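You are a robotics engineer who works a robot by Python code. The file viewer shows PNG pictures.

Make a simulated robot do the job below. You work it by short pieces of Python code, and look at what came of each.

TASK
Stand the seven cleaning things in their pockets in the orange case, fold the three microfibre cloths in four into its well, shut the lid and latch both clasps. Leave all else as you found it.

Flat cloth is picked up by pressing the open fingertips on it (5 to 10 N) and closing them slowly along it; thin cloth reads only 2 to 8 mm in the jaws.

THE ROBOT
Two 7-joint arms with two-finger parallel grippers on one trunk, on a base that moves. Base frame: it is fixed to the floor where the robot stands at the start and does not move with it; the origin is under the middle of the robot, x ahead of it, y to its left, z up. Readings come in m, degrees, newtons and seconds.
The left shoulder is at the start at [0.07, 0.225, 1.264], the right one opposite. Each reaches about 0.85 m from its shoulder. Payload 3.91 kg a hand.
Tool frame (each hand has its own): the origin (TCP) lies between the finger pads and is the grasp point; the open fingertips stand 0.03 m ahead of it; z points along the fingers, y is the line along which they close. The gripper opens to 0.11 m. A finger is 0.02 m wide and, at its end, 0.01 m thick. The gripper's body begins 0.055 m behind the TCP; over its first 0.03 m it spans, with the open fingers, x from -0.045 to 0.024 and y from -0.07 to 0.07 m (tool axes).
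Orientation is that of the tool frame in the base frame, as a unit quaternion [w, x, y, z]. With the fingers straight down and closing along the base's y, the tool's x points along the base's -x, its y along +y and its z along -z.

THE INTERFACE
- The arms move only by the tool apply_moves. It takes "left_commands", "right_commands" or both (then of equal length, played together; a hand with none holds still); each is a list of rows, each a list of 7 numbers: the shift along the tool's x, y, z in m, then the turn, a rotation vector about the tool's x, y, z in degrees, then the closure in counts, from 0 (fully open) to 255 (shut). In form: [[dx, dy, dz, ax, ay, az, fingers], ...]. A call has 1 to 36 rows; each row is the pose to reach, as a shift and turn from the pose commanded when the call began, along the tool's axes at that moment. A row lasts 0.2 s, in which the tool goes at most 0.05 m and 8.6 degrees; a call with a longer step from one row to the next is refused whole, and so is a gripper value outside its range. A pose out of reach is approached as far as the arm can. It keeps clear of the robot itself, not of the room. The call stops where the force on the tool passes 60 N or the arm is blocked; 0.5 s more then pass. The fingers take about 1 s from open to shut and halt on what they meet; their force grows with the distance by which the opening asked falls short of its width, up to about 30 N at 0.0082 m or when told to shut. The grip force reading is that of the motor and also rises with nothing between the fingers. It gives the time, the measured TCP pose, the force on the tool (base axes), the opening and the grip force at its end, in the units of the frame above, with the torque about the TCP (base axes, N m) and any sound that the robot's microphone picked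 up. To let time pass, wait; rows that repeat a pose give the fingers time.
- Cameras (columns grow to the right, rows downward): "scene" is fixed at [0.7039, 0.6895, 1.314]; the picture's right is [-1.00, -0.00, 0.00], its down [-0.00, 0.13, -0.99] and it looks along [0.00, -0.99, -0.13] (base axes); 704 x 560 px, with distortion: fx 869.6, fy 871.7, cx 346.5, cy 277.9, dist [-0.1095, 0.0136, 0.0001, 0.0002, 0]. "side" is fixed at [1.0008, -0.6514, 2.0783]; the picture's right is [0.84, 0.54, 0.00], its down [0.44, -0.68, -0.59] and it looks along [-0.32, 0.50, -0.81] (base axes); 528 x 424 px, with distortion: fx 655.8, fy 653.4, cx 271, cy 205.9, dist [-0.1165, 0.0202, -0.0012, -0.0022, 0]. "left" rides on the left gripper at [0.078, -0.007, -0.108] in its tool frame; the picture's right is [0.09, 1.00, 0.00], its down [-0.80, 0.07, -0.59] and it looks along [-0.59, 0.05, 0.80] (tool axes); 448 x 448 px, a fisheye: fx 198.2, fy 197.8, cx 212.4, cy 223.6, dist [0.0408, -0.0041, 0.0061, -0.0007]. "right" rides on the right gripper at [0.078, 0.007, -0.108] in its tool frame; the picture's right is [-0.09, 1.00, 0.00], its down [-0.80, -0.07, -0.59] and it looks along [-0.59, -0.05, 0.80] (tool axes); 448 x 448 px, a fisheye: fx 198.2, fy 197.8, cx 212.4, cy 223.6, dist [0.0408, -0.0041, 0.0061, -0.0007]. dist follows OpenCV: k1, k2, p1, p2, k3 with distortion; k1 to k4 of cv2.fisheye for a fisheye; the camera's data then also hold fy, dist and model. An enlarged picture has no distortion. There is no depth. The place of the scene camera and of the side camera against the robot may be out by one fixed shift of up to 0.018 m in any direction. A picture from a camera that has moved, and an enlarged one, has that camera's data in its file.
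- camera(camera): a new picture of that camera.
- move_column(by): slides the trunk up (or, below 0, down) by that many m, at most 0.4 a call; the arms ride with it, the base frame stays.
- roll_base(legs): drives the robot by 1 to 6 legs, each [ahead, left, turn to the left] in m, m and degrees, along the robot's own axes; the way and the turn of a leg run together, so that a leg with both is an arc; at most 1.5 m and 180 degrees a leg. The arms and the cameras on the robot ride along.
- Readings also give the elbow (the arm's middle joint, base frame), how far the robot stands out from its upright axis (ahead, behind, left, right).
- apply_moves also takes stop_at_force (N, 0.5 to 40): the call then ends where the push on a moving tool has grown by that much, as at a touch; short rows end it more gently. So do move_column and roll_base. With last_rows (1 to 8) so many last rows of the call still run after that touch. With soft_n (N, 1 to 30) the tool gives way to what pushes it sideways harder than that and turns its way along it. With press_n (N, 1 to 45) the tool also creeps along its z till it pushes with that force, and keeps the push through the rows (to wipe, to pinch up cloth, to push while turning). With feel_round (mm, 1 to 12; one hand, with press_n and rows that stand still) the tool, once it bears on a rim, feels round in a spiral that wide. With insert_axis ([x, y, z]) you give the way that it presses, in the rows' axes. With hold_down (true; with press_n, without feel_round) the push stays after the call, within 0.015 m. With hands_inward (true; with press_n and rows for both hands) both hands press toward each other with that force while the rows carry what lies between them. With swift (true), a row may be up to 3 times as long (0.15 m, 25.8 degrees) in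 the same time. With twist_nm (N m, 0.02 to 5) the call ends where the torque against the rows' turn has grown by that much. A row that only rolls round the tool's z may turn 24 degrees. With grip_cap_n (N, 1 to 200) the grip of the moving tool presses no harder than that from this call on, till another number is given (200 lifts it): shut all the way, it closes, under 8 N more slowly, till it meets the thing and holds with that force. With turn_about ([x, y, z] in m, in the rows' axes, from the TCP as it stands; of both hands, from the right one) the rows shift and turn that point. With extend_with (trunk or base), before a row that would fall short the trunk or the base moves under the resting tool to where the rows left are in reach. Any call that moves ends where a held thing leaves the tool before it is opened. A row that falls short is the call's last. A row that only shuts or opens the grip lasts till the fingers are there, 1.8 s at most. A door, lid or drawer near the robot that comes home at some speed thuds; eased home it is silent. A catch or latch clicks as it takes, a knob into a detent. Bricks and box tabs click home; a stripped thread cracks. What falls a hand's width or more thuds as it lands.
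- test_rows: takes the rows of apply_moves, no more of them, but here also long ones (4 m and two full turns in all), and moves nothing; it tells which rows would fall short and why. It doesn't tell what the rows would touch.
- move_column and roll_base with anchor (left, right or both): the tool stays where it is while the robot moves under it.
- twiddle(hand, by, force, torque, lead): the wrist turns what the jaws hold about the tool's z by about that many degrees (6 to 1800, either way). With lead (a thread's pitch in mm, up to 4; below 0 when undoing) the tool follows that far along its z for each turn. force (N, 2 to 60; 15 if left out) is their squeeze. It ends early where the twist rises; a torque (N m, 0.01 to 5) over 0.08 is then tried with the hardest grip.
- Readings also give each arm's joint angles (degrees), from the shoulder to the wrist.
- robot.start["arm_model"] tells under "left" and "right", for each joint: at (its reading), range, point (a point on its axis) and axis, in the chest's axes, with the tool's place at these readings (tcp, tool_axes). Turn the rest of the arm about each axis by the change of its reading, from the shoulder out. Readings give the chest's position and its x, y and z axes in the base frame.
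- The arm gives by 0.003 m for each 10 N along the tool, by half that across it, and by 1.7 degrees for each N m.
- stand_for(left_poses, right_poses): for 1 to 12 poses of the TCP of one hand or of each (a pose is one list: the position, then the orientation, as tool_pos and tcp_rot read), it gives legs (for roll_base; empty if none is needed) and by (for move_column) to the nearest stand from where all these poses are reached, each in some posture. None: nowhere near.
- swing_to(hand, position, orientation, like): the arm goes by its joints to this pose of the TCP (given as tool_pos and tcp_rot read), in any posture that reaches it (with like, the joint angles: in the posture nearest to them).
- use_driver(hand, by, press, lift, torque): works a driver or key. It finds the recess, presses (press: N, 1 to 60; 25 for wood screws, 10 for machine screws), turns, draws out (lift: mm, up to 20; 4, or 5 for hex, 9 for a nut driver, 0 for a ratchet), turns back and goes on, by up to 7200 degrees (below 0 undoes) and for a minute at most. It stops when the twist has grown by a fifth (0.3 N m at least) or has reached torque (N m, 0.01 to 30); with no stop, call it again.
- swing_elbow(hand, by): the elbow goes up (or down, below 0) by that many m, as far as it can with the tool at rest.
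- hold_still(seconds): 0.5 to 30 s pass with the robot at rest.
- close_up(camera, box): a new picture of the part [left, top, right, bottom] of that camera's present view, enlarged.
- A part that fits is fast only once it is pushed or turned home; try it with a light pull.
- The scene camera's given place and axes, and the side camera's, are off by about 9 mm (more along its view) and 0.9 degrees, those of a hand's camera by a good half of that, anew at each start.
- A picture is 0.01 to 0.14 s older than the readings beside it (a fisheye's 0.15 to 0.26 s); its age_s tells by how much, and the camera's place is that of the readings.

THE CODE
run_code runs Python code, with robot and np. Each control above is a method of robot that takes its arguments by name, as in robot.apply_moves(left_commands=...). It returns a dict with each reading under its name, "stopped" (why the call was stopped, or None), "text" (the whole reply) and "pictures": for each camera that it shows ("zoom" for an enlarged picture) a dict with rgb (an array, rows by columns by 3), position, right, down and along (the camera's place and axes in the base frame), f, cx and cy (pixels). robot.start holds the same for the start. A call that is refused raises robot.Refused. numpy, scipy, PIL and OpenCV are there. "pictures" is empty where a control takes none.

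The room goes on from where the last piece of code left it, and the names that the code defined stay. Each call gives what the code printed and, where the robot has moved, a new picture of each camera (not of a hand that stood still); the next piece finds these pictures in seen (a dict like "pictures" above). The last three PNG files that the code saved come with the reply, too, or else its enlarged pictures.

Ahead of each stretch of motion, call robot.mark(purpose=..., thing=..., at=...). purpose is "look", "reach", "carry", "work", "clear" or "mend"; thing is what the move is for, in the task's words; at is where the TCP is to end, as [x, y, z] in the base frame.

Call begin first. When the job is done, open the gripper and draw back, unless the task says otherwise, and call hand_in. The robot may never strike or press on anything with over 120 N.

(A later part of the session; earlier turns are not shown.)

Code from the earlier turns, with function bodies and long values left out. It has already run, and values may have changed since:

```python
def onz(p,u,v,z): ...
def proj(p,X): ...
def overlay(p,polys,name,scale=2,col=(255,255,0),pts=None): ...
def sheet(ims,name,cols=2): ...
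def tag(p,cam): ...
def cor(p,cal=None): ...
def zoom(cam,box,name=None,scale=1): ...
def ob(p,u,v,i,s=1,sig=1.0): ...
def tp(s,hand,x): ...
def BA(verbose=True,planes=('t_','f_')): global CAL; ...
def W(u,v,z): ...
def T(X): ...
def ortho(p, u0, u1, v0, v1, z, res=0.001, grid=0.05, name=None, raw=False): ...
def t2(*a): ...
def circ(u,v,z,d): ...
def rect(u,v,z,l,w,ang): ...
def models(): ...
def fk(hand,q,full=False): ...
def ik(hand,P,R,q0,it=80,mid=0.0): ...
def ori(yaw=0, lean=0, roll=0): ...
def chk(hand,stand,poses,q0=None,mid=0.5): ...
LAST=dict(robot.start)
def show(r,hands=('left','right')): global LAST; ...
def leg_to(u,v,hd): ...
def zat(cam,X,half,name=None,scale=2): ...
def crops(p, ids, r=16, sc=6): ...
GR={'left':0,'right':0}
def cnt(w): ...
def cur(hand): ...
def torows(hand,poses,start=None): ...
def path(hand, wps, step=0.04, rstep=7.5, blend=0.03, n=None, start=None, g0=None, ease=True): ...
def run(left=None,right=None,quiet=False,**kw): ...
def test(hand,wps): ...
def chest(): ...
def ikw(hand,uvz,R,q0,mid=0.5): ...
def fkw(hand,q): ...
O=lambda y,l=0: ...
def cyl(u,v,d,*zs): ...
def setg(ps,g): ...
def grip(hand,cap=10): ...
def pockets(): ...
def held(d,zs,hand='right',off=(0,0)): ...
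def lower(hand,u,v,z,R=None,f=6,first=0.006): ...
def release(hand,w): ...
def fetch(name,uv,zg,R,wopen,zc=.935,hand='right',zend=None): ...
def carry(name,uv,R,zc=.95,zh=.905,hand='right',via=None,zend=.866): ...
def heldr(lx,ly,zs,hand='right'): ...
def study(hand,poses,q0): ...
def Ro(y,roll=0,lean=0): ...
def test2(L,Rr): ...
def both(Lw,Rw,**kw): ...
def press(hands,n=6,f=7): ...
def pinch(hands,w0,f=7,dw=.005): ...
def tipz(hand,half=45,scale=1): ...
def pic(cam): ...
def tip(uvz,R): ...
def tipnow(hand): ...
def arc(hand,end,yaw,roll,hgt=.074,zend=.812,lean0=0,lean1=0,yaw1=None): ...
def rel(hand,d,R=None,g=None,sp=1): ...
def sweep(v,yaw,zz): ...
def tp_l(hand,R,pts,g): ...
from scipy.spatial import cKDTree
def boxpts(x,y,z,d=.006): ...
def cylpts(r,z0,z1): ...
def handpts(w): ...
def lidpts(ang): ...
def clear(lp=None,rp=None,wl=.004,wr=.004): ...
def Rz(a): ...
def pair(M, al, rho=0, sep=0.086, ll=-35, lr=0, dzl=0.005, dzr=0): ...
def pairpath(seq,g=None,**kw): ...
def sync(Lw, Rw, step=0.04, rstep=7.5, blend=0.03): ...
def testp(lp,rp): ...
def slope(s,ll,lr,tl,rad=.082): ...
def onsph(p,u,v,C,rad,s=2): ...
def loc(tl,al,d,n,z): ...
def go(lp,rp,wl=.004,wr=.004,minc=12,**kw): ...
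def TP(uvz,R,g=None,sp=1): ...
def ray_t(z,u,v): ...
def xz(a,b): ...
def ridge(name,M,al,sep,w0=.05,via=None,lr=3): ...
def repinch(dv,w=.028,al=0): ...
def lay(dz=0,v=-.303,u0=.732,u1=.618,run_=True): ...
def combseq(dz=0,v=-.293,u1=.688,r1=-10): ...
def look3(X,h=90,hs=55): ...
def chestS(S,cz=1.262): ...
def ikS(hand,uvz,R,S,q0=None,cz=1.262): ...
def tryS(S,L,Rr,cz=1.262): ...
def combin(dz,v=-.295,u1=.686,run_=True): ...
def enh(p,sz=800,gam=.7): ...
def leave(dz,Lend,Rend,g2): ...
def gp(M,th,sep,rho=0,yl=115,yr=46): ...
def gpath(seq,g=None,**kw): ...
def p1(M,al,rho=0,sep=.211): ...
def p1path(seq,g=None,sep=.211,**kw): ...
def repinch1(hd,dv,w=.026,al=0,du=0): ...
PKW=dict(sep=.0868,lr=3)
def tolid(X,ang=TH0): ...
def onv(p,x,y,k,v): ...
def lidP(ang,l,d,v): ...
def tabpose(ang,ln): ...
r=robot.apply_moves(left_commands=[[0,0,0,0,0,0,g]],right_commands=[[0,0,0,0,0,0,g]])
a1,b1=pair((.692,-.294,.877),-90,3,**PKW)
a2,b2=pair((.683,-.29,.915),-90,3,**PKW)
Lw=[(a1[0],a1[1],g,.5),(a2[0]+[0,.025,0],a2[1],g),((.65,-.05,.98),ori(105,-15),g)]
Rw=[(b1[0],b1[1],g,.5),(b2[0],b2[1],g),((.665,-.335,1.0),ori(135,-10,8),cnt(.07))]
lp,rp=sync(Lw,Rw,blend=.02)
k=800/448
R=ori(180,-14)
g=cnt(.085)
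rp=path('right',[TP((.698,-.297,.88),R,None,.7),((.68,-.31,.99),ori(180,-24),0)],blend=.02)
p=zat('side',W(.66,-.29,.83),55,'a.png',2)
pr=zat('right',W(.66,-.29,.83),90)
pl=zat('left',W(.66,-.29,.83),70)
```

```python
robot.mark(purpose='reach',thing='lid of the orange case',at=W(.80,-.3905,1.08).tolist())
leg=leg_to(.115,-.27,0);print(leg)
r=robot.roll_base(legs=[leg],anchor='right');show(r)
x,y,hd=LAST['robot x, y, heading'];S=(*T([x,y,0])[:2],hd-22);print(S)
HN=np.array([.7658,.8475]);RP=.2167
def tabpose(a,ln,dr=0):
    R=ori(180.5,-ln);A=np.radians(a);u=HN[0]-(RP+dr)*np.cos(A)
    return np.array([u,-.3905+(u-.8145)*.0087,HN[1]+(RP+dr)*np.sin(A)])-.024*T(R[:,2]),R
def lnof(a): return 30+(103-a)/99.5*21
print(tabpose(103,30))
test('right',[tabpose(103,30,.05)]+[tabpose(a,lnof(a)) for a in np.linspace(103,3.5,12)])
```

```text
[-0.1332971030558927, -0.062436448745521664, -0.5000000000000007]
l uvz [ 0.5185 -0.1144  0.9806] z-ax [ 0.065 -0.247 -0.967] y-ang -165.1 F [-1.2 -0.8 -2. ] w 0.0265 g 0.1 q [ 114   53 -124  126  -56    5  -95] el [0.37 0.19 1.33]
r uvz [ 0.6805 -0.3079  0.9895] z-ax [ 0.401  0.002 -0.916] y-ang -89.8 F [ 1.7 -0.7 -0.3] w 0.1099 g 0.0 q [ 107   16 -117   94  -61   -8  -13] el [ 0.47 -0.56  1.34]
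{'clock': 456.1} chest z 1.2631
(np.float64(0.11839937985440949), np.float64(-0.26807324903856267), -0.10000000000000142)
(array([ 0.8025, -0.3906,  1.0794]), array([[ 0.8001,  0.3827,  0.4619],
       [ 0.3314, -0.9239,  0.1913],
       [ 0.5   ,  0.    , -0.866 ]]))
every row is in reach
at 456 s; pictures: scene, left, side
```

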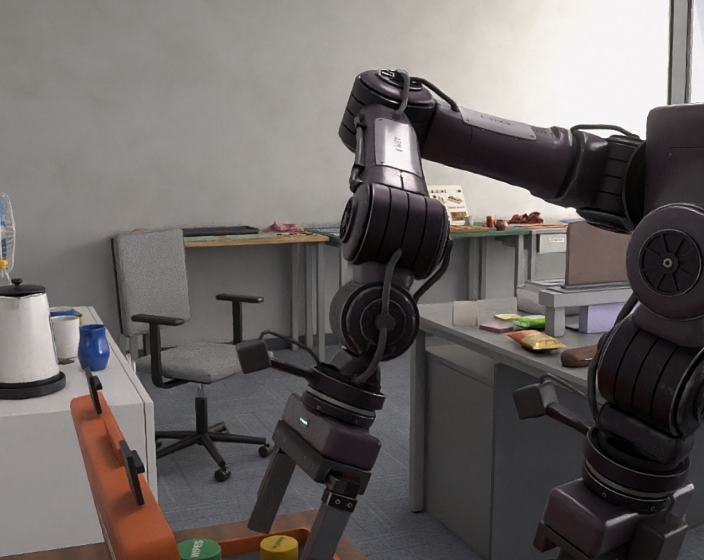

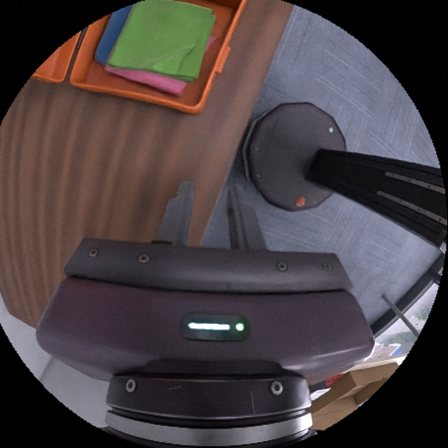

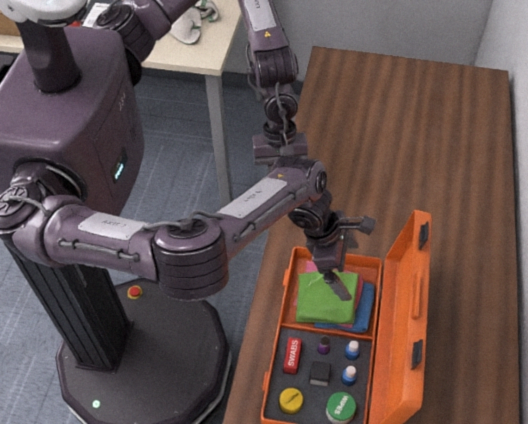

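```python
P0,R0=tabpose(103,30)
rp=path('right',[((.735,-.375,1.10),ori(180.5,-29),0),(P0+[-.006,0,.022],R0,0,.6)],blend=.025)
go(None,rp,.11,.11,minc=12)
pr=zat('right',W(.8145,-.3905,1.06),110);pn=zat('scene',W(.815,-.39,1.07),70);ps=zat('side',W(.815,-.39,1.06),55)
enh(pr,900,.85).save('a.png');enh(pn,1000,.75).save('b.png');enh(ps,1000,.85).save('c.png')
```

```text
rows 8 clear [16]
r uvz [ 0.7975 -0.3913  1.1012] z-ax [ 0.499  0.007 -0.867] y-ang -89.5 F [-0.3 -0.2 -0.1] w 0.1099 g 0.0 q [ 116   22 -118   77  -60    2  -33] el [ 0.45 -0.59  1.38]
{'clock': 458.0, "right joints allow a turn about the tool's z of": [220.0, -150.0]} chest z 1.2624
at 458 s; pictures: scene, right, side, a.png, b.png, c.png
```

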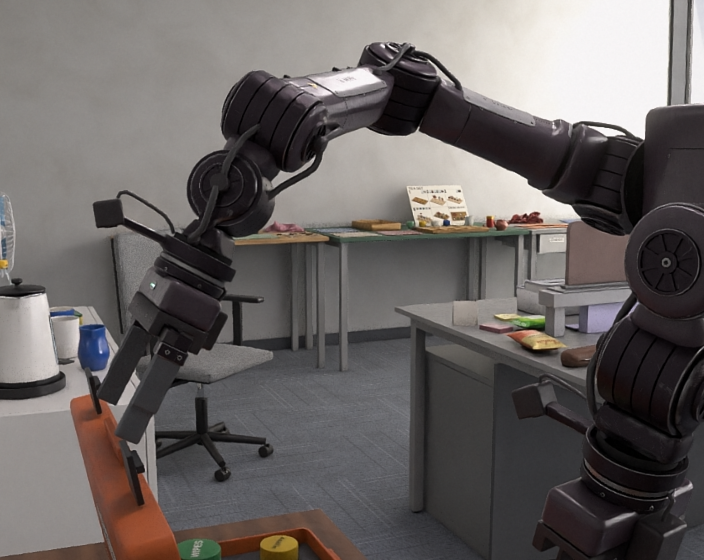

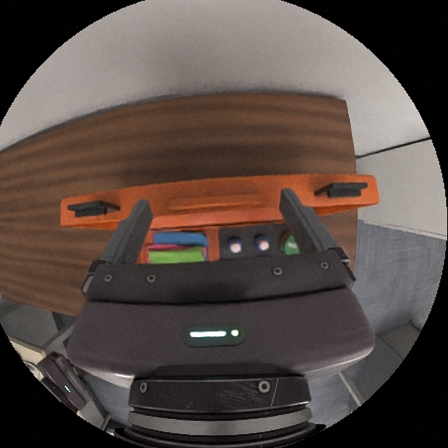

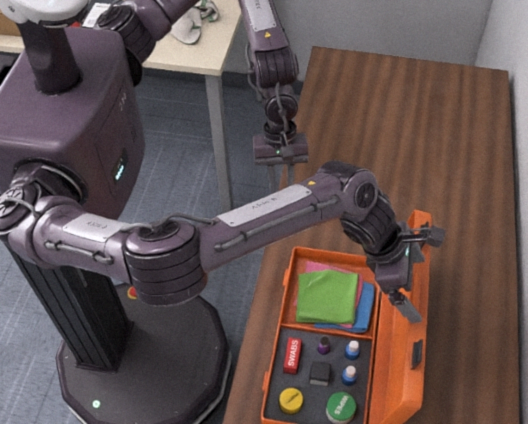

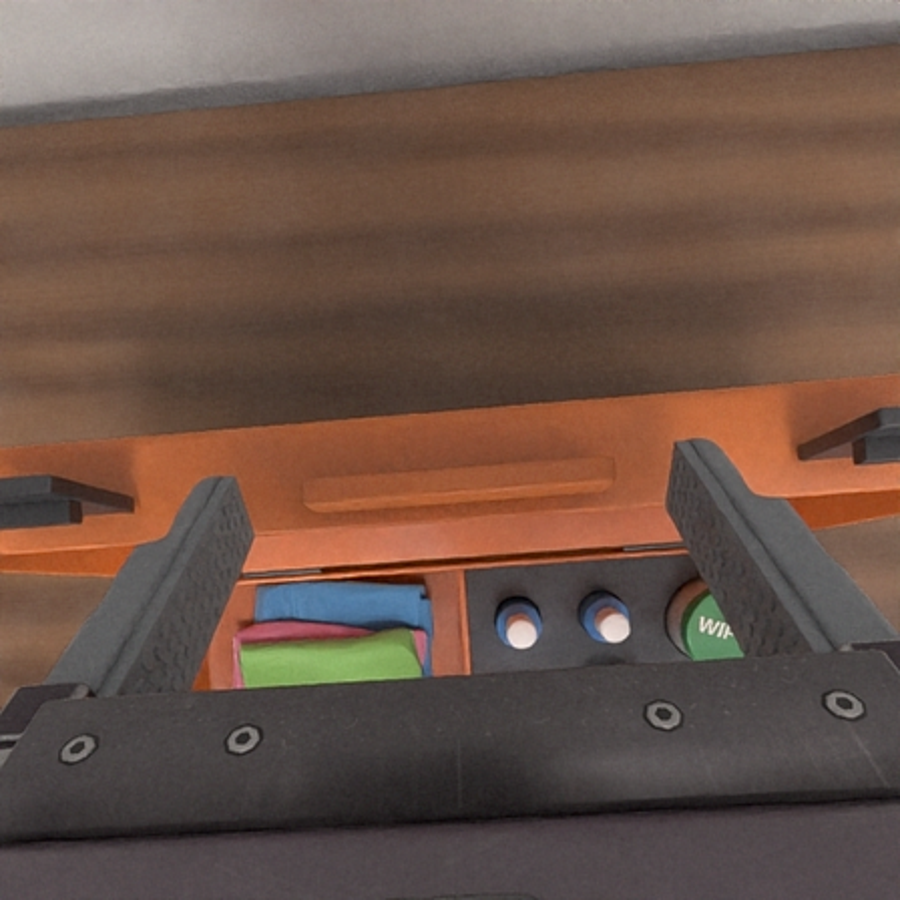

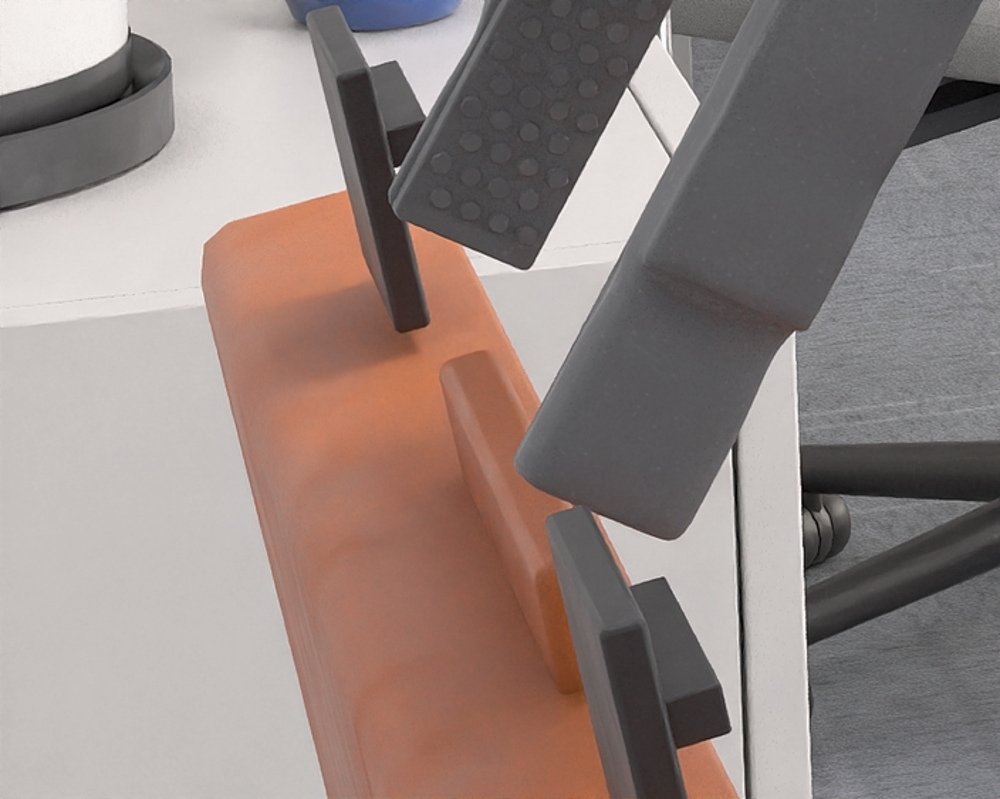

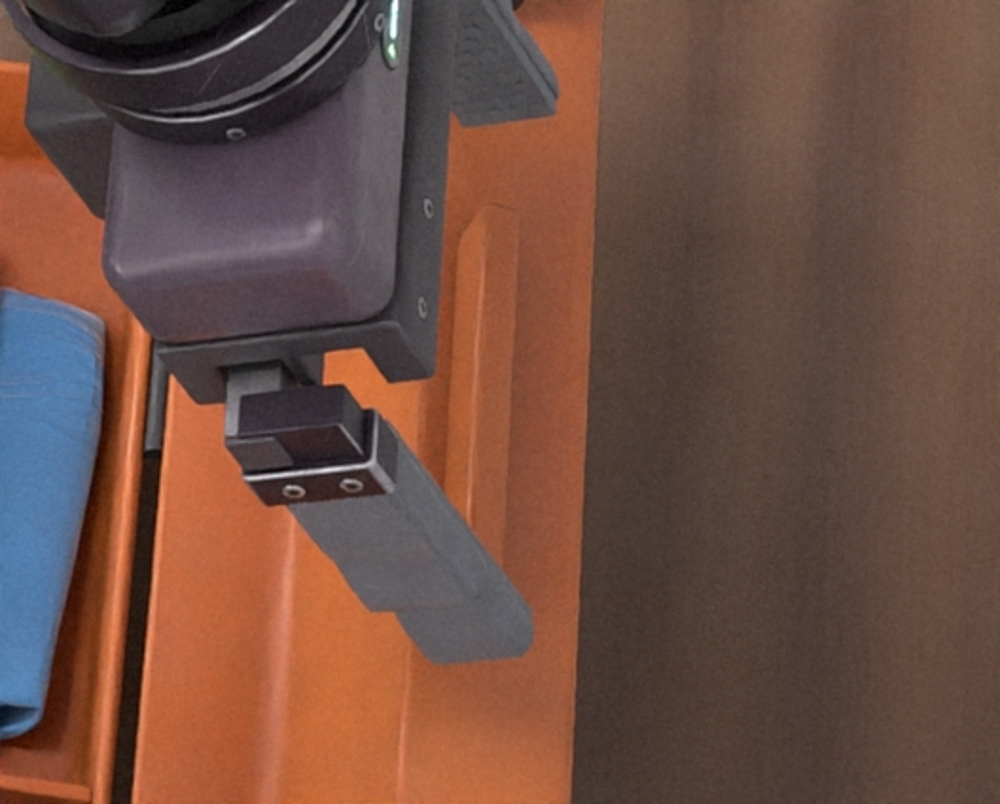

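```python
k=900/448;kn=1000/704
for x,y in[(303,482),(308,505),(612,458),(612,480)]: print('tab',T(onz(cor(pr),(x+.5)/k-.5,(y+.5)/k-.5,1.0615)))
p_,R_=cur('right')
for sx in(.01,-.01):
    X=p_+R_@np.array([sx,.055,.03]);print('pred',T(X),(proj(cor(pn),X)[0]+.5)*kn)
for x,y in[(395,210),(528,270)]: print('seen',onv(pn,x,y,kn,T(X)[1]).round(4))
for x,y in[(442,365),(490,350)]: print('tab far top',onv(pn,x,y,kn,-.434).round(4))
```

```text
tab [ 0.8185 -0.3493  1.0615]
tab [ 0.812  -0.3501  1.0615]
tab [ 0.8193 -0.4363  1.0615]
tab [ 0.8133 -0.4361  1.0615]
pred [ 0.8216 -0.4461  1.08  ] [397.83  208.078]
pred [ 0.8042 -0.4462  1.07  ] [534.582  266.1701]
seen [ 0.8219 -0.4462  1.0797]
seen [ 0.8051 -0.4462  1.0695]
tab far top [ 0.818  -0.434   1.0615]
tab far top [ 0.8118 -0.434   1.0628]
at 458 s; pictures: none, as the robot has not moved
```

```python
def tabpose(a,ln,dr=0):
    R=ori(180.5,-ln);A=np.radians(a);u=HN[0]+.0005-(RP+dr)*np.cos(A)
    return np.array([u,-.392+(u-.8145)*.0087,HN[1]+(RP+dr)*np.sin(A)])-.024*T(R[:,2]),R
P0,R0=tabpose(103,30)
rp=path('right',[(P0,R0,cnt(.102),.4)],blend=.008);run(None,rp)
robot.mark(purpose='work',thing='lid of the orange case',at=W(*tabpose(3.5,51)[0]).tolist())
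grip('right',15)
pn=zat('scene',W(.815,-.39,1.06),50);enh(pn,1000,.75).save('b.png');enh(zat('right',W(.8145,-.3905,1.06),90),800,.85).save('a.png')
```

```text
r uvz [ 0.8025 -0.3917  1.0797] z-ax [ 0.505  0.002 -0.863] y-ang -89.6 F [-0.4  0.1  0.1] w 0.1019 g 0.1 q [ 113   21 -119   76  -58    0  -33] el [ 0.46 -0.58  1.37]
{'clock': 459.0, "right joints allow a turn about the tool's z of": [230.0, -150.0]} chest z 1.2624
r uvz [ 0.8027 -0.3918  1.0798] z-ax [ 0.503  0.001 -0.864] y-ang -89.5 F [-0.6  0.4 -0.2] w 0.0899 g 14.6 q [ 113   21 -119   76  -58    0  -34] el [ 0.46 -0.58  1.37]
{'clock': 460.2, "right joints allow a turn about the tool's z of": [230.0, -150.0]} chest z 1.2624
at 460 s; pictures: scene, right, side, b.png, a.png
```

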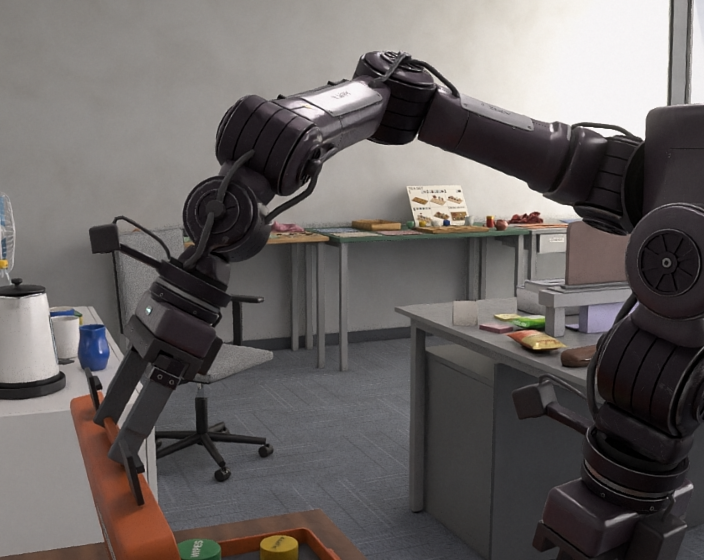

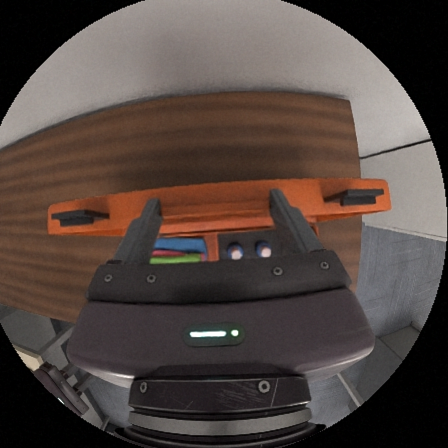

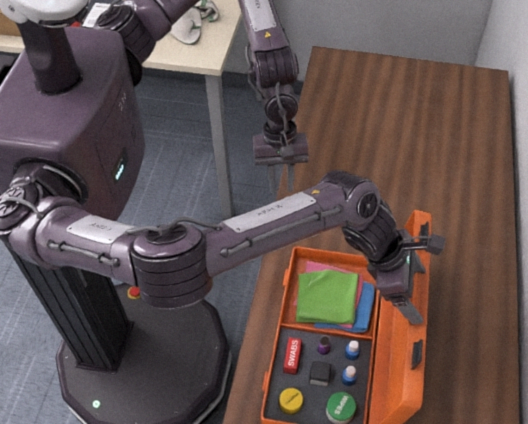

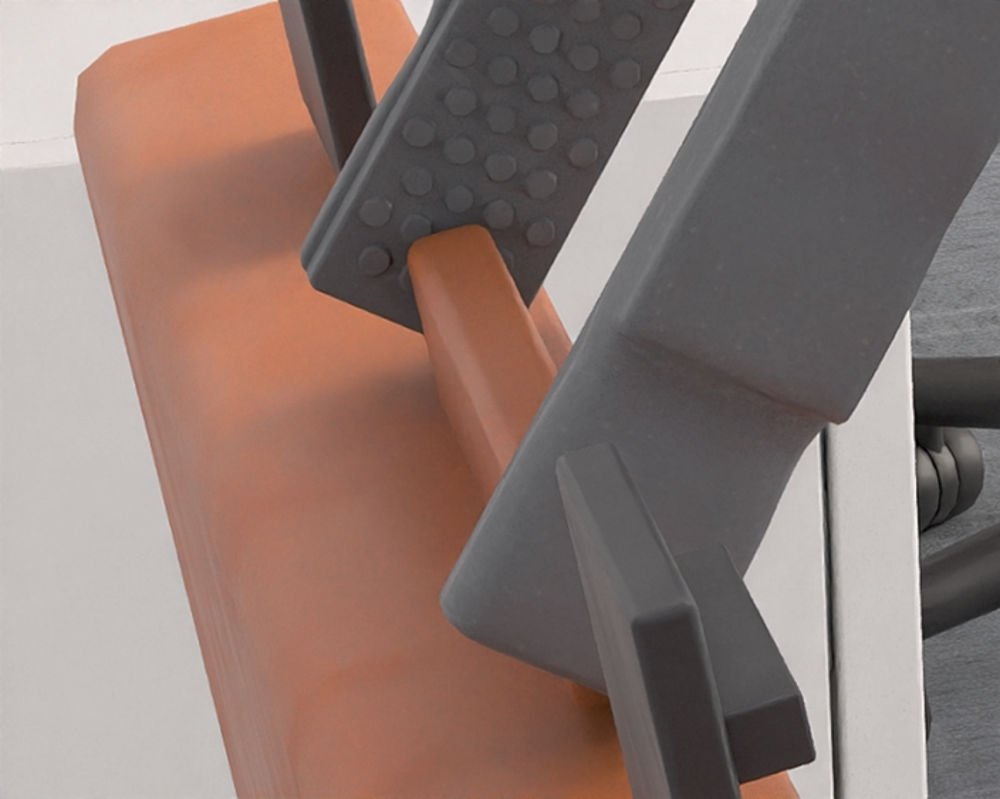

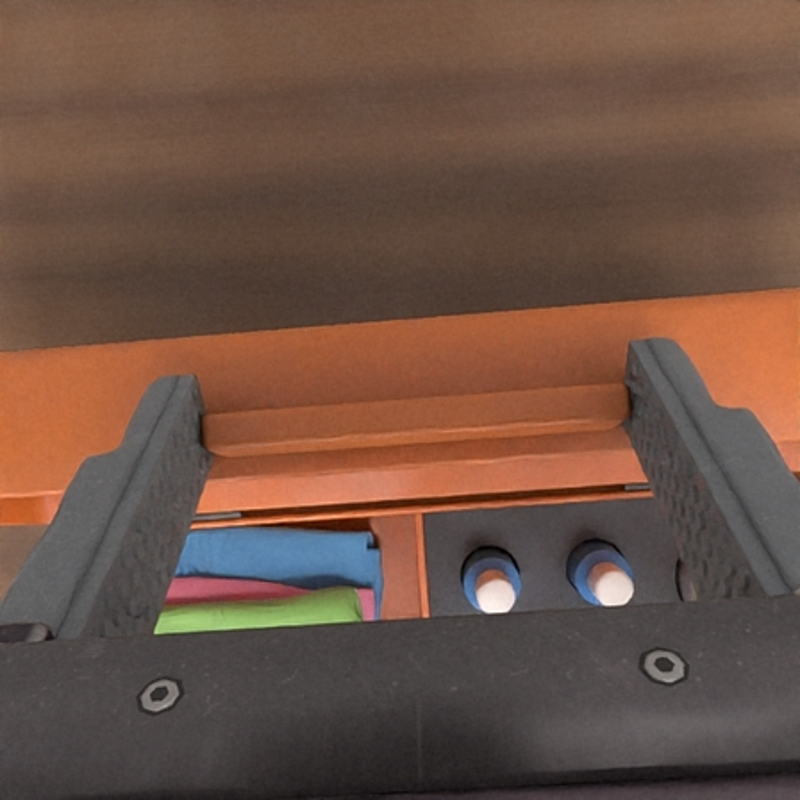

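```python
def arc(angs): 
    return [(W(*tabpose(a,lnof(a))[0]),tabpose(a,lnof(a))[1],255) for a in angs]
r=run(None,arc([101.5,98,93,87,81,75,69,63,57,52,49]))
enh(zat('right',W(*tipnow('right')),110),800,.85).save('a.png');enh(zat('scene',W(*tipnow('right')),70),1000,.75).save('b.png')
```

```text
r uvz [ 0.6081 -0.3938  1.0288] z-ax [ 0.663  0.008 -0.748] y-ang -89.3 F [ 2.6  2.1 -1.9] w 0.0899 g 15.3 q [ 116   36 -122  128  -62  -35   -4] el [ 0.42 -0.66  1.36]
{'clock': 462.9, "right joints allow a turn about the tool's z of": [180.0, -180.0]} chest z 1.2626
at 463 s; pictures: scene, right, side, a.png, b.png
```

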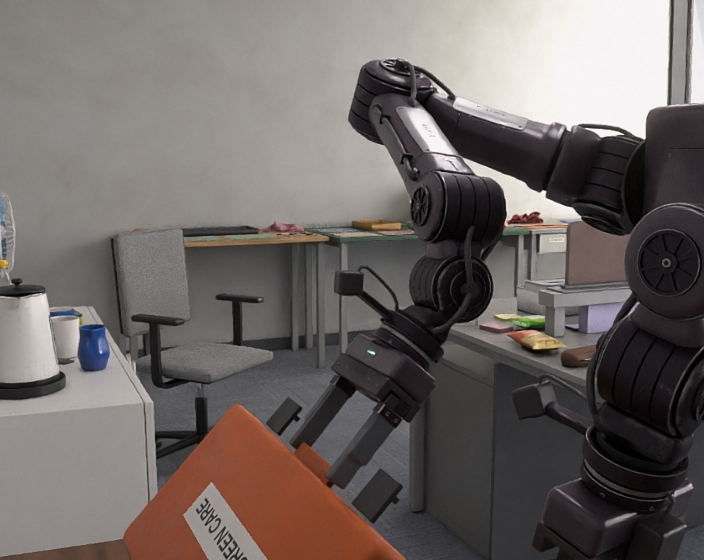

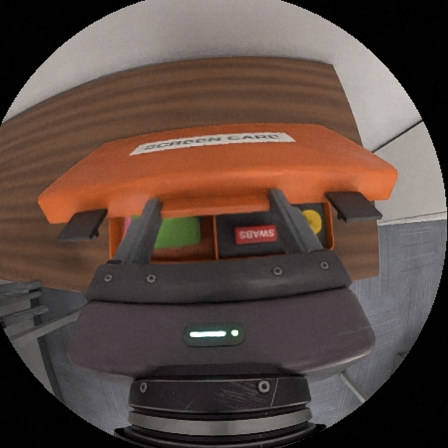

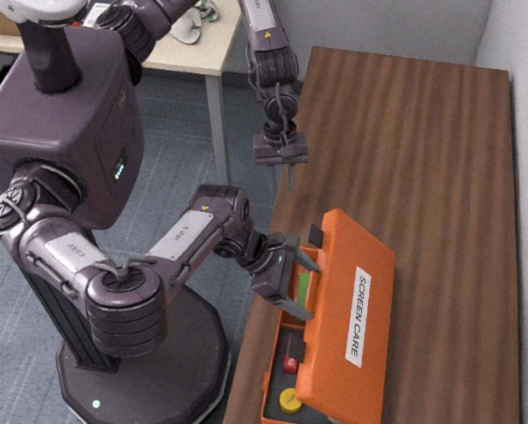

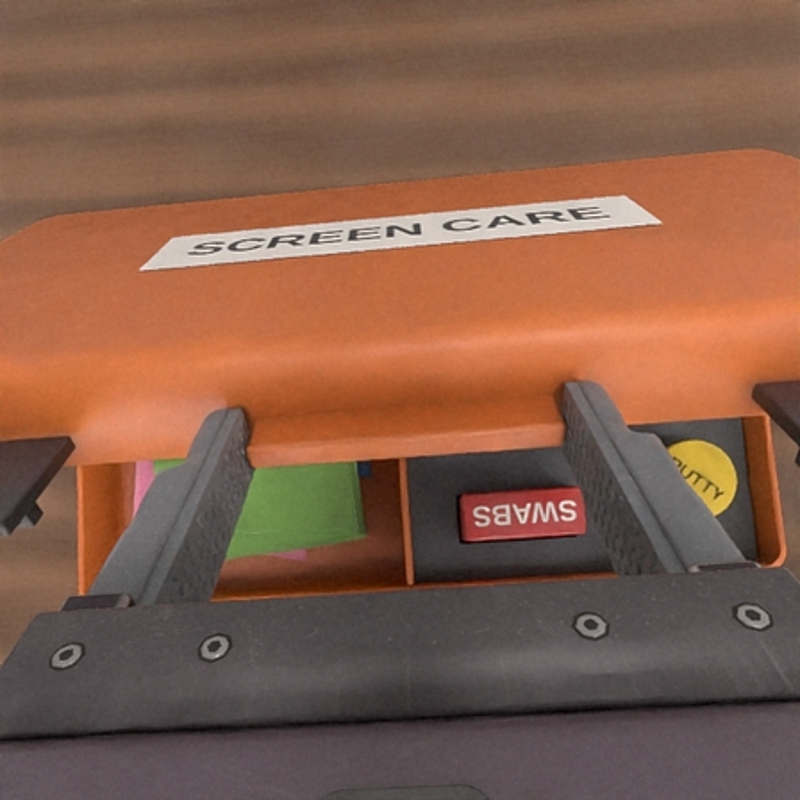

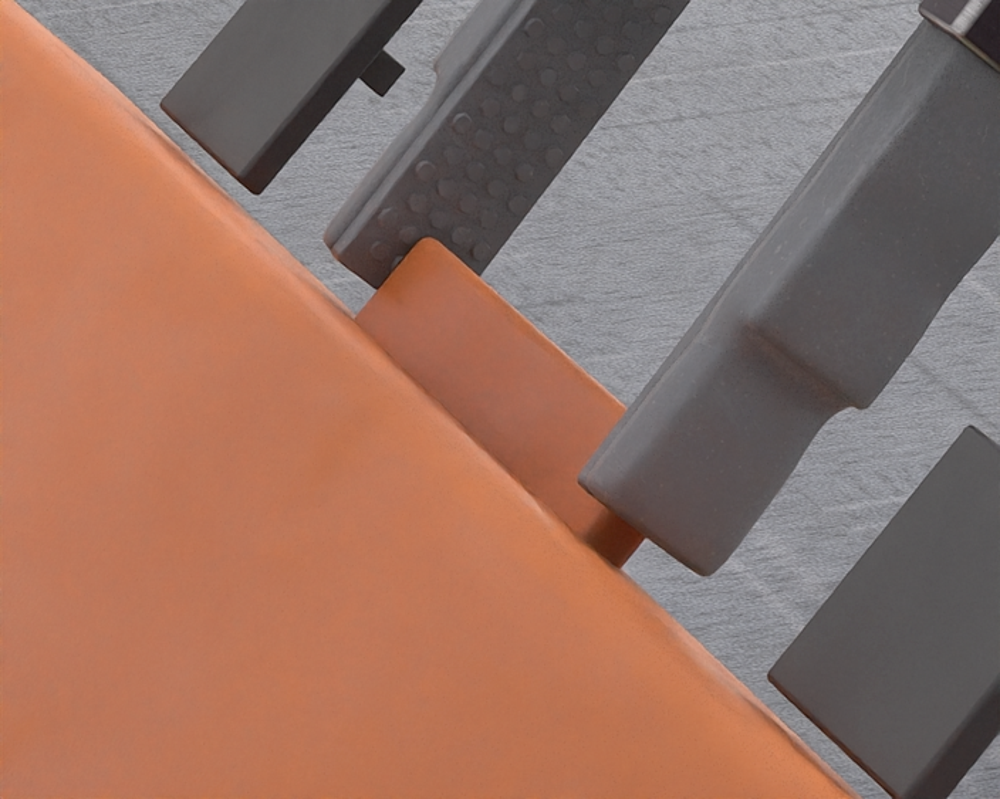

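```python
r=run(None,arc([46,41,35,29,23,18,14,11,9]))
r=run(None,arc([8,7,6,5,4,3,2.2]),stop_at_force=6)
print(r['text'][:300])
enh(zat('right',W(*tipnow('right')),130),900,.85).save('a.png');enh(zat('side',W(.62,-.42,.86),110),1100,.85).save('b.png')
```

```text
r uvz [ 0.535  -0.3947  0.8967] z-ax [ 0.765  0.009 -0.644] y-ang -89.4 F [ 6.8 -2.5 -2.3] w 0.0899 g 14.3 q [  96   22 -138  126  -56  -71   10] el [ 0.47 -0.59  1.28]
{'clock': 465.2, "right joints allow a turn about the tool's z of": [360.0, -200.0]} chest z 1.2632
STOPPED: stopped in row 7 (right hand): the force on the tool changed by as much as was asked; the commanded pose now lies on the row's line, as far along as the tool got
r uvz [ 0.5315 -0.3944  0.8758] z-ax [ 0.781  0.008 -0.624] y-ang -89.5 F [ 5.  -0.2 -1.4] w 0.0899 g 14.9 q [  93   19 -141  123  -52  -74   10] el [ 0.48 -0.58  1.26]
{'clock': 467.2, "right joints allow a turn about the tool's z of": [360.0, -210.0], 'stopped in row 7 (right hand)': "the force on the tool changed by as much as was asked; the commanded pose now lies on the row's line, as far along as the tool got"} chest z 1.2631
clock: 467.2
left_tool_pos: [0.5245, 0.0883, 0.9803]
left_tcp_rot: [0.058, 0.887, -0.443, 0.114]
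left_wrist_force: [-2.2, -0.9, -1.9]
left_torque: [0.05, -0.36, 0.18]
left_width: 0.0265
left_grasp_force: 0.2
left_joint angles: [114.5, 53.0, -124.1, 125.8, -55.4, 4.9, -95.0]
left_elbow: [0.273, 0.314
at 467 s; pictures: scene, right, side, a.png, b.png
```

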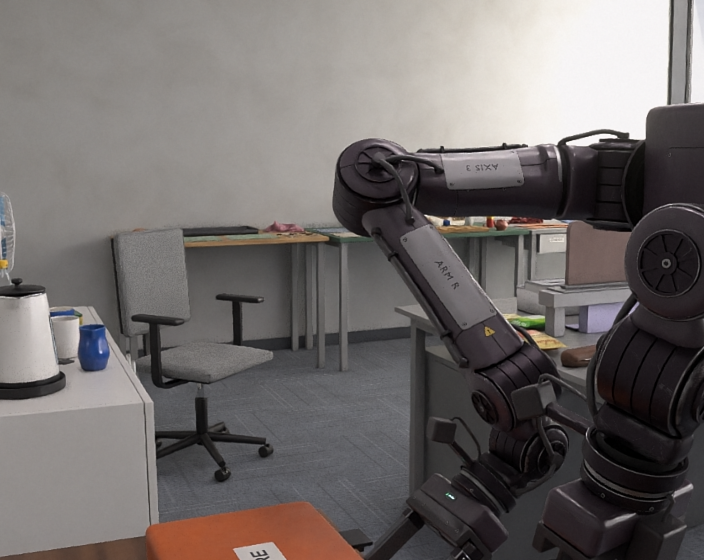

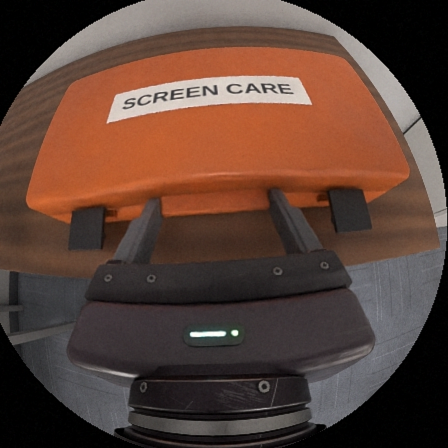

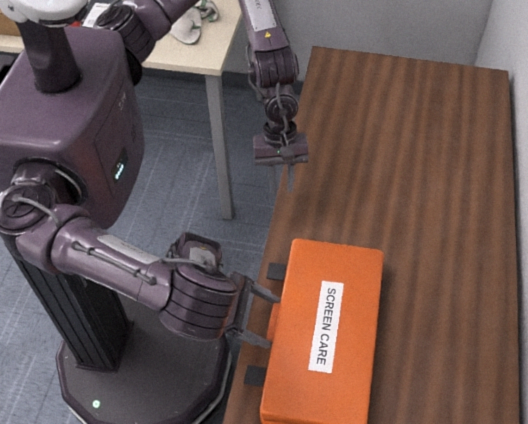

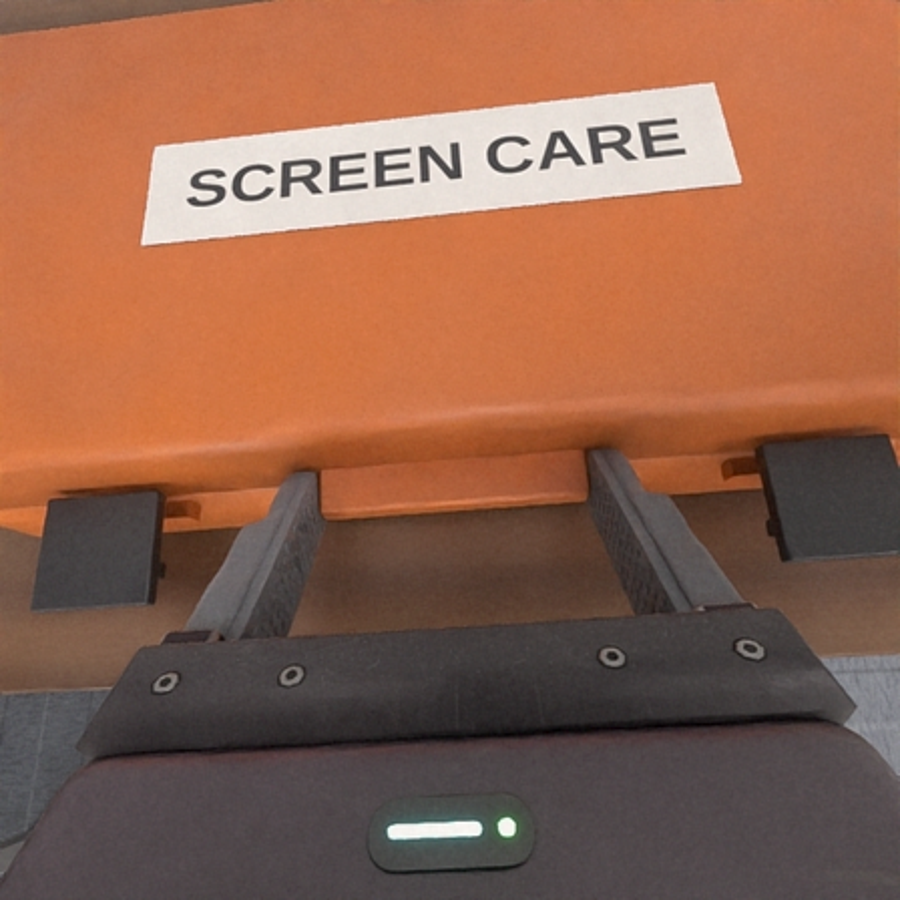

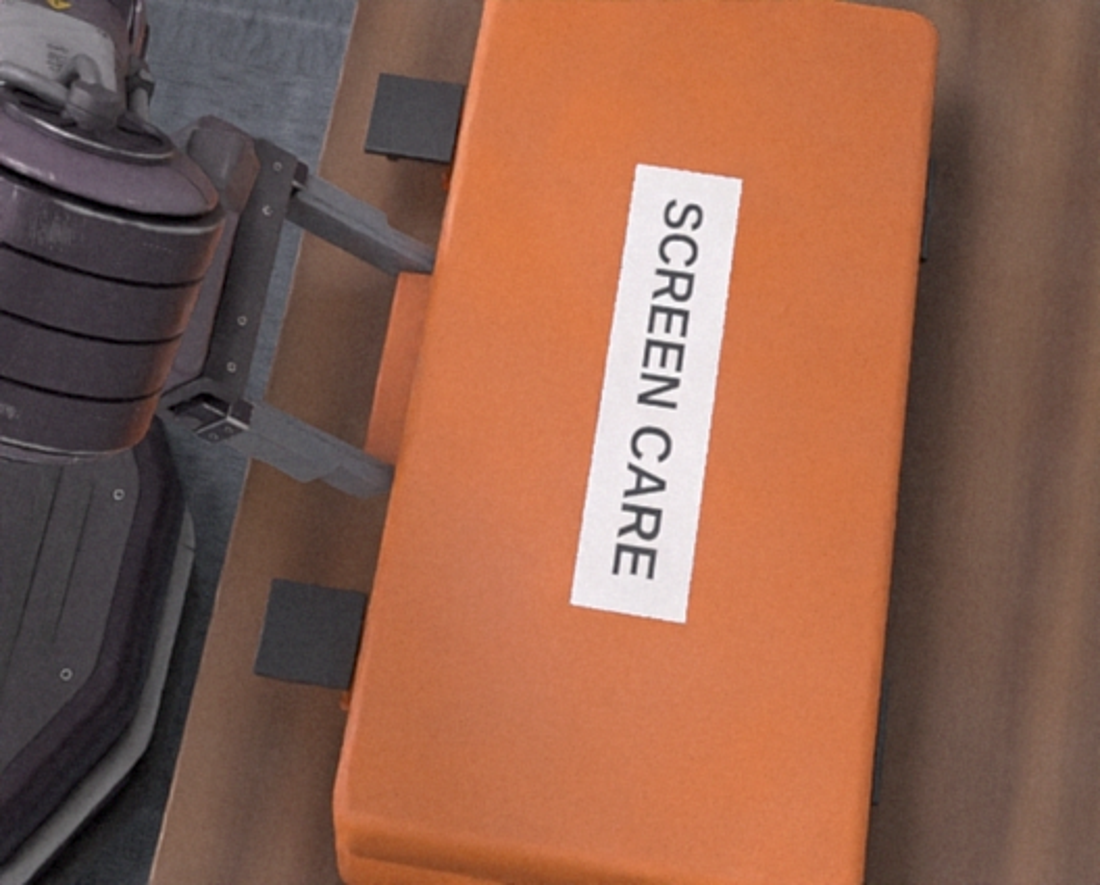

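```python
pr=zat('right',W(*tipnow('right')),130);ps=zat('side',W(.62,-.42,.86),110);kr,ks=900/448,1100/528
for nm,a,b in[('L tip +v',(380,73),(32,608)),('L tip -v',(364,152),(155,602)),('L base +v',(462,83),(48,499)),('L base -v',(449,163),(162,491)),
              ('R tip +v',(273,578),(790,560)),('R base +v',(365,592),(760,444)),('R base -v',(349,689),(890,434)),
              ('label near +v',(637,163),(142,245)),('label far +v',(742,179),(155,146)),('label far -v',(686,623),(714,82)),('label near -v',(571,604),(741,183))]:
    print(nm,t2((ps,*a,ks),(pr,*b,kr)))
sheet([enh(zat('right',W(.55,-.275,.85),38),800,.6),enh(zat('right',W(.55,-.51,.85),38),800,.6)],'a.png')
enh(zat('side',W(.57,-.56,.84),45),1000,.7).save('b.png')
enh(pic('left'),800,.8).save('c.png')
```

```text
L tip +v (array([ 0.52  , -0.259 ,  0.8666]), 1.4)
L tip -v (array([ 0.5202, -0.2999,  0.867 ]), 1.0)
L base +v (array([ 0.5566, -0.2587,  0.8678]), 1.5)
L base -v (array([ 0.5574, -0.2985,  0.8671]), 0.8)
R tip +v (array([ 0.5219, -0.4958,  0.8642]), 0.7)
R base +v (array([ 0.5595, -0.4948,  0.8648]), 0.9)
R base -v (array([ 0.5606, -0.5351,  0.8641]), 0.4)
label near +v (array([ 0.6384, -0.2956,  0.8872]), 1.0)
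label far +v (array([ 0.6833, -0.2948,  0.8867]), 0.9)
label far -v (array([ 0.6861, -0.4936,  0.8863]), 0.2)
label near -v (array([ 0.6411, -0.4938,  0.8862]), 0.1)
at 467 s; pictures: a.png, b.png, c.png
```

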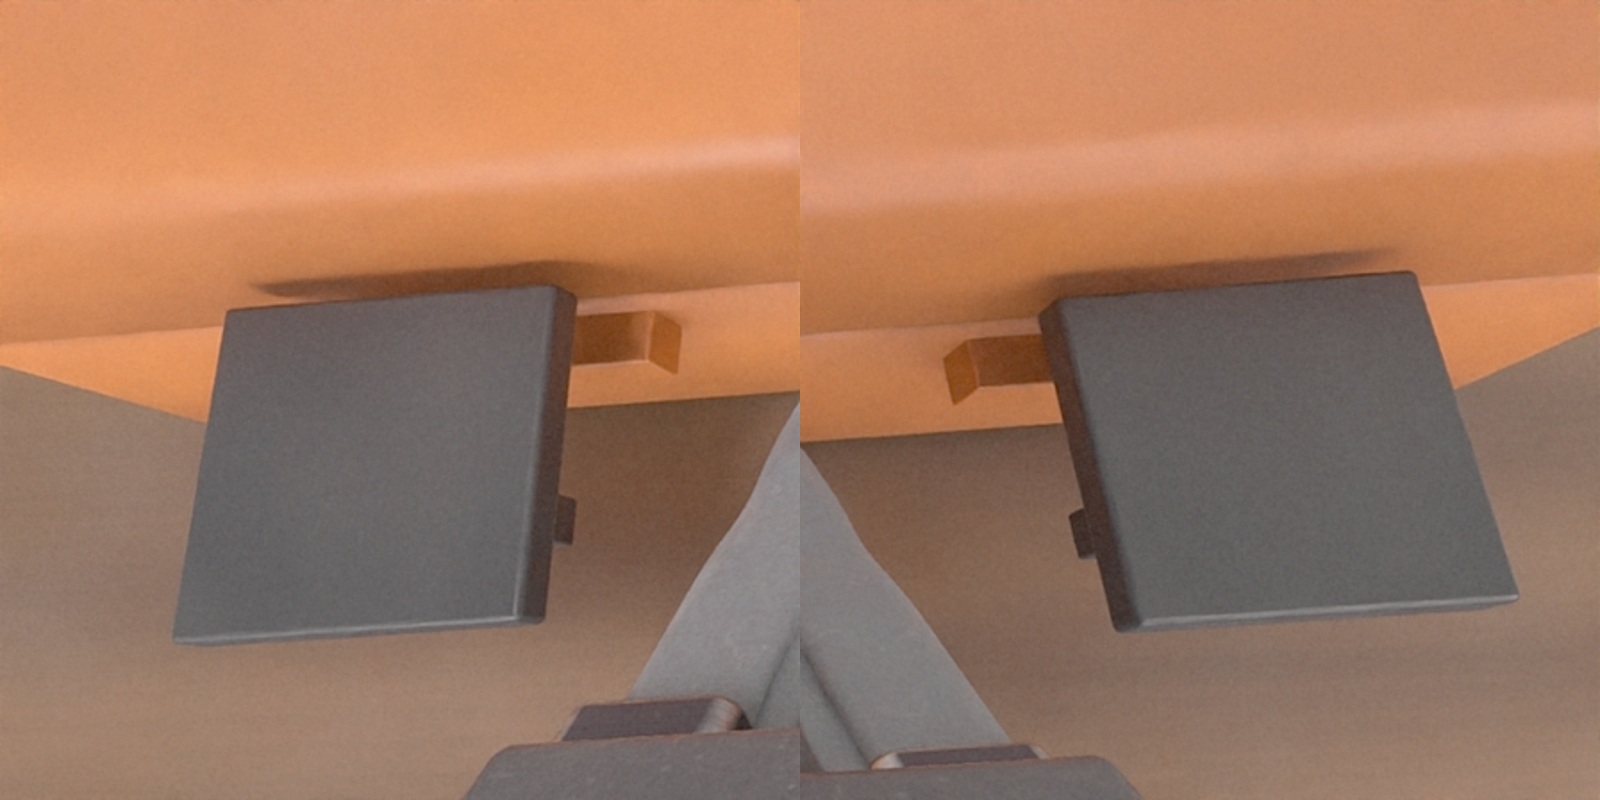

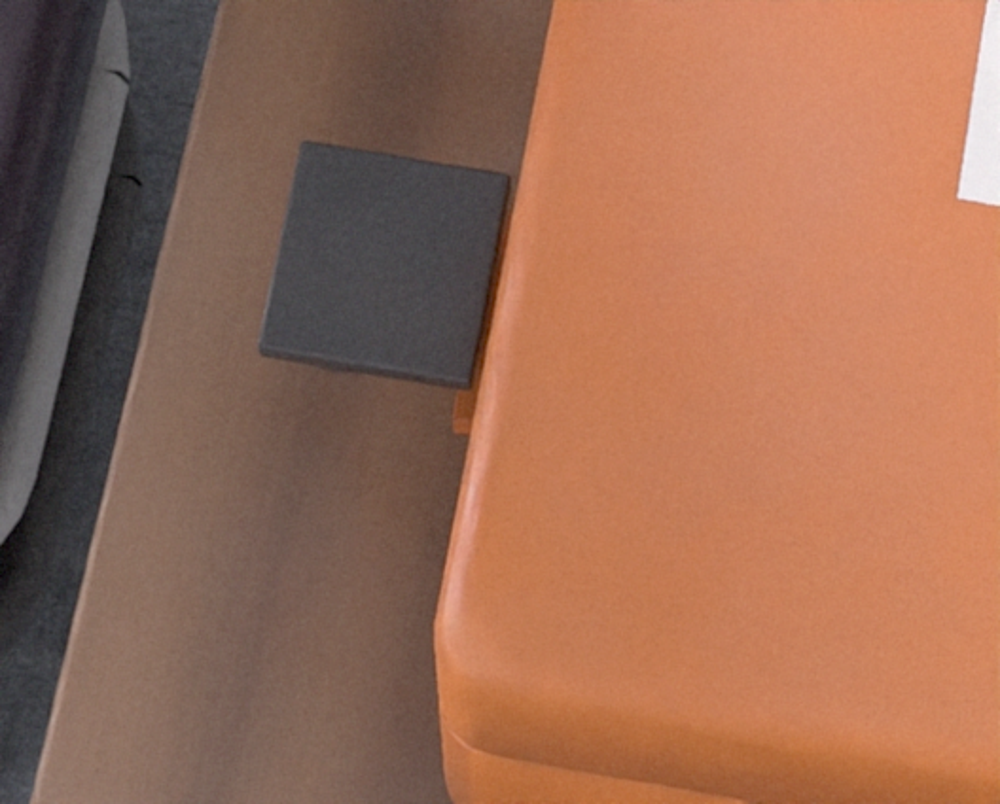

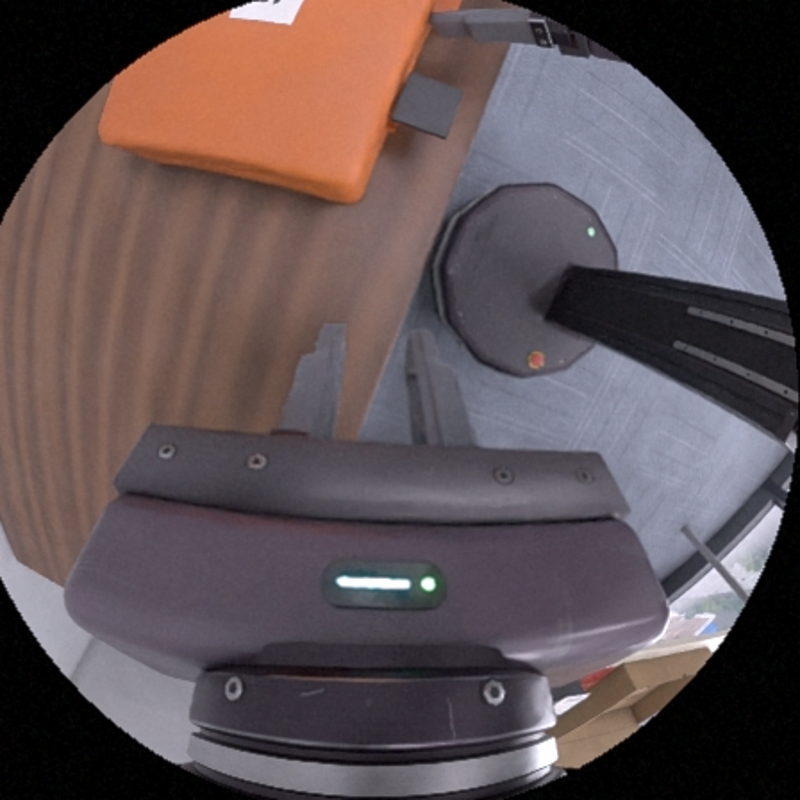

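```python
LAM=45;RC=ori(180.5,-LAM)
def clp(phi,v,cu,h=.004,extra=0):
    a=np.radians(phi);e=np.array([-np.cos(a),0,-np.sin(a)]);n=np.array([-np.sin(a),0,np.cos(a)])
    s=np.sin(a-np.radians(LAM))
    return np.array([cu,v,.8605])+n*(h+extra+.009*abs(s))+e*(.027+.009*s)
print([clp(f,-.277,.554).round(4) for f in(0,20,45,70,90)])
robot.mark(purpose='reach',thing='left clasp',at=W(*tip(clp(0,-.277,.554,extra=.008),RC)).tolist())
release('right',.103)
p_,R_=cur('right');t0=T(p_)
RL=ori(105,-5);tl=np.array([.655,-.345,.886])
Rw=[(t0+[-.022,0,.03],R_,cnt(.103),.6),(tip(clp(0,-.33,.554,extra=.04),RC),RC,cnt(.04)),(tip(clp(0,-.277,.554,extra=.03),RC),RC,255,.6),(tip(clp(0,-.277,.554,extra=.008),RC),RC,255,.5)]
Lw=[((.56,-.15,.98),None,None),((.635,-.28,.965),RL,cnt(.012)),(tip(tl+[0,0,.025],RL),RL,255),(tip(tl+[0,0,.005],RL),RL,255,.5)]
lp,rp=sync(Lw,Rw,blend=.015)
# the case as it now stands, shut
SHUT=np.vstack([boxpts((.561,.763),(-.594,-.192),(.80,.8865),.004),boxpts((.52,.56),(-.30,-.256),(.860,.867),.003),boxpts((.521,.56),(-.536,-.494),(.86,.866),.003),boxpts((.546,.562),(-.439,-.349),(.856,.864),.003)])
KD=cKDTree(SHUT)
print(clear(lp,rp,.004,.004));print(clear(lp[:5],rp[:5],.02,.103));testp(lp,rp)
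```

```text
[array([ 0.5334, -0.277 ,  0.8709]), array([ 0.5295, -0.277 ,  0.8599]), array([ 0.5321, -0.277 ,  0.8442]), array([ 0.5361, -0.277 ,  0.8342]), array([ 0.5436, -0.277 ,  0.8271])]
{'clock': 468.1, "right joints allow a turn about the tool's z of": [360.0, -210.0]} chest z 1.2632
[[ 84  70  59  55  51  48  39  29  15   4]
 [  5  24  27  30  33  36  33  29  18   5]
 [174 157 120  91  64  53  52  61  71  70]]
[[ 84  70  59  55  51]
 [  8  23  25  25  30]
 [174 157 120  89  64]]
every row is in reach
at 468 s; pictures: scene, right, side
```

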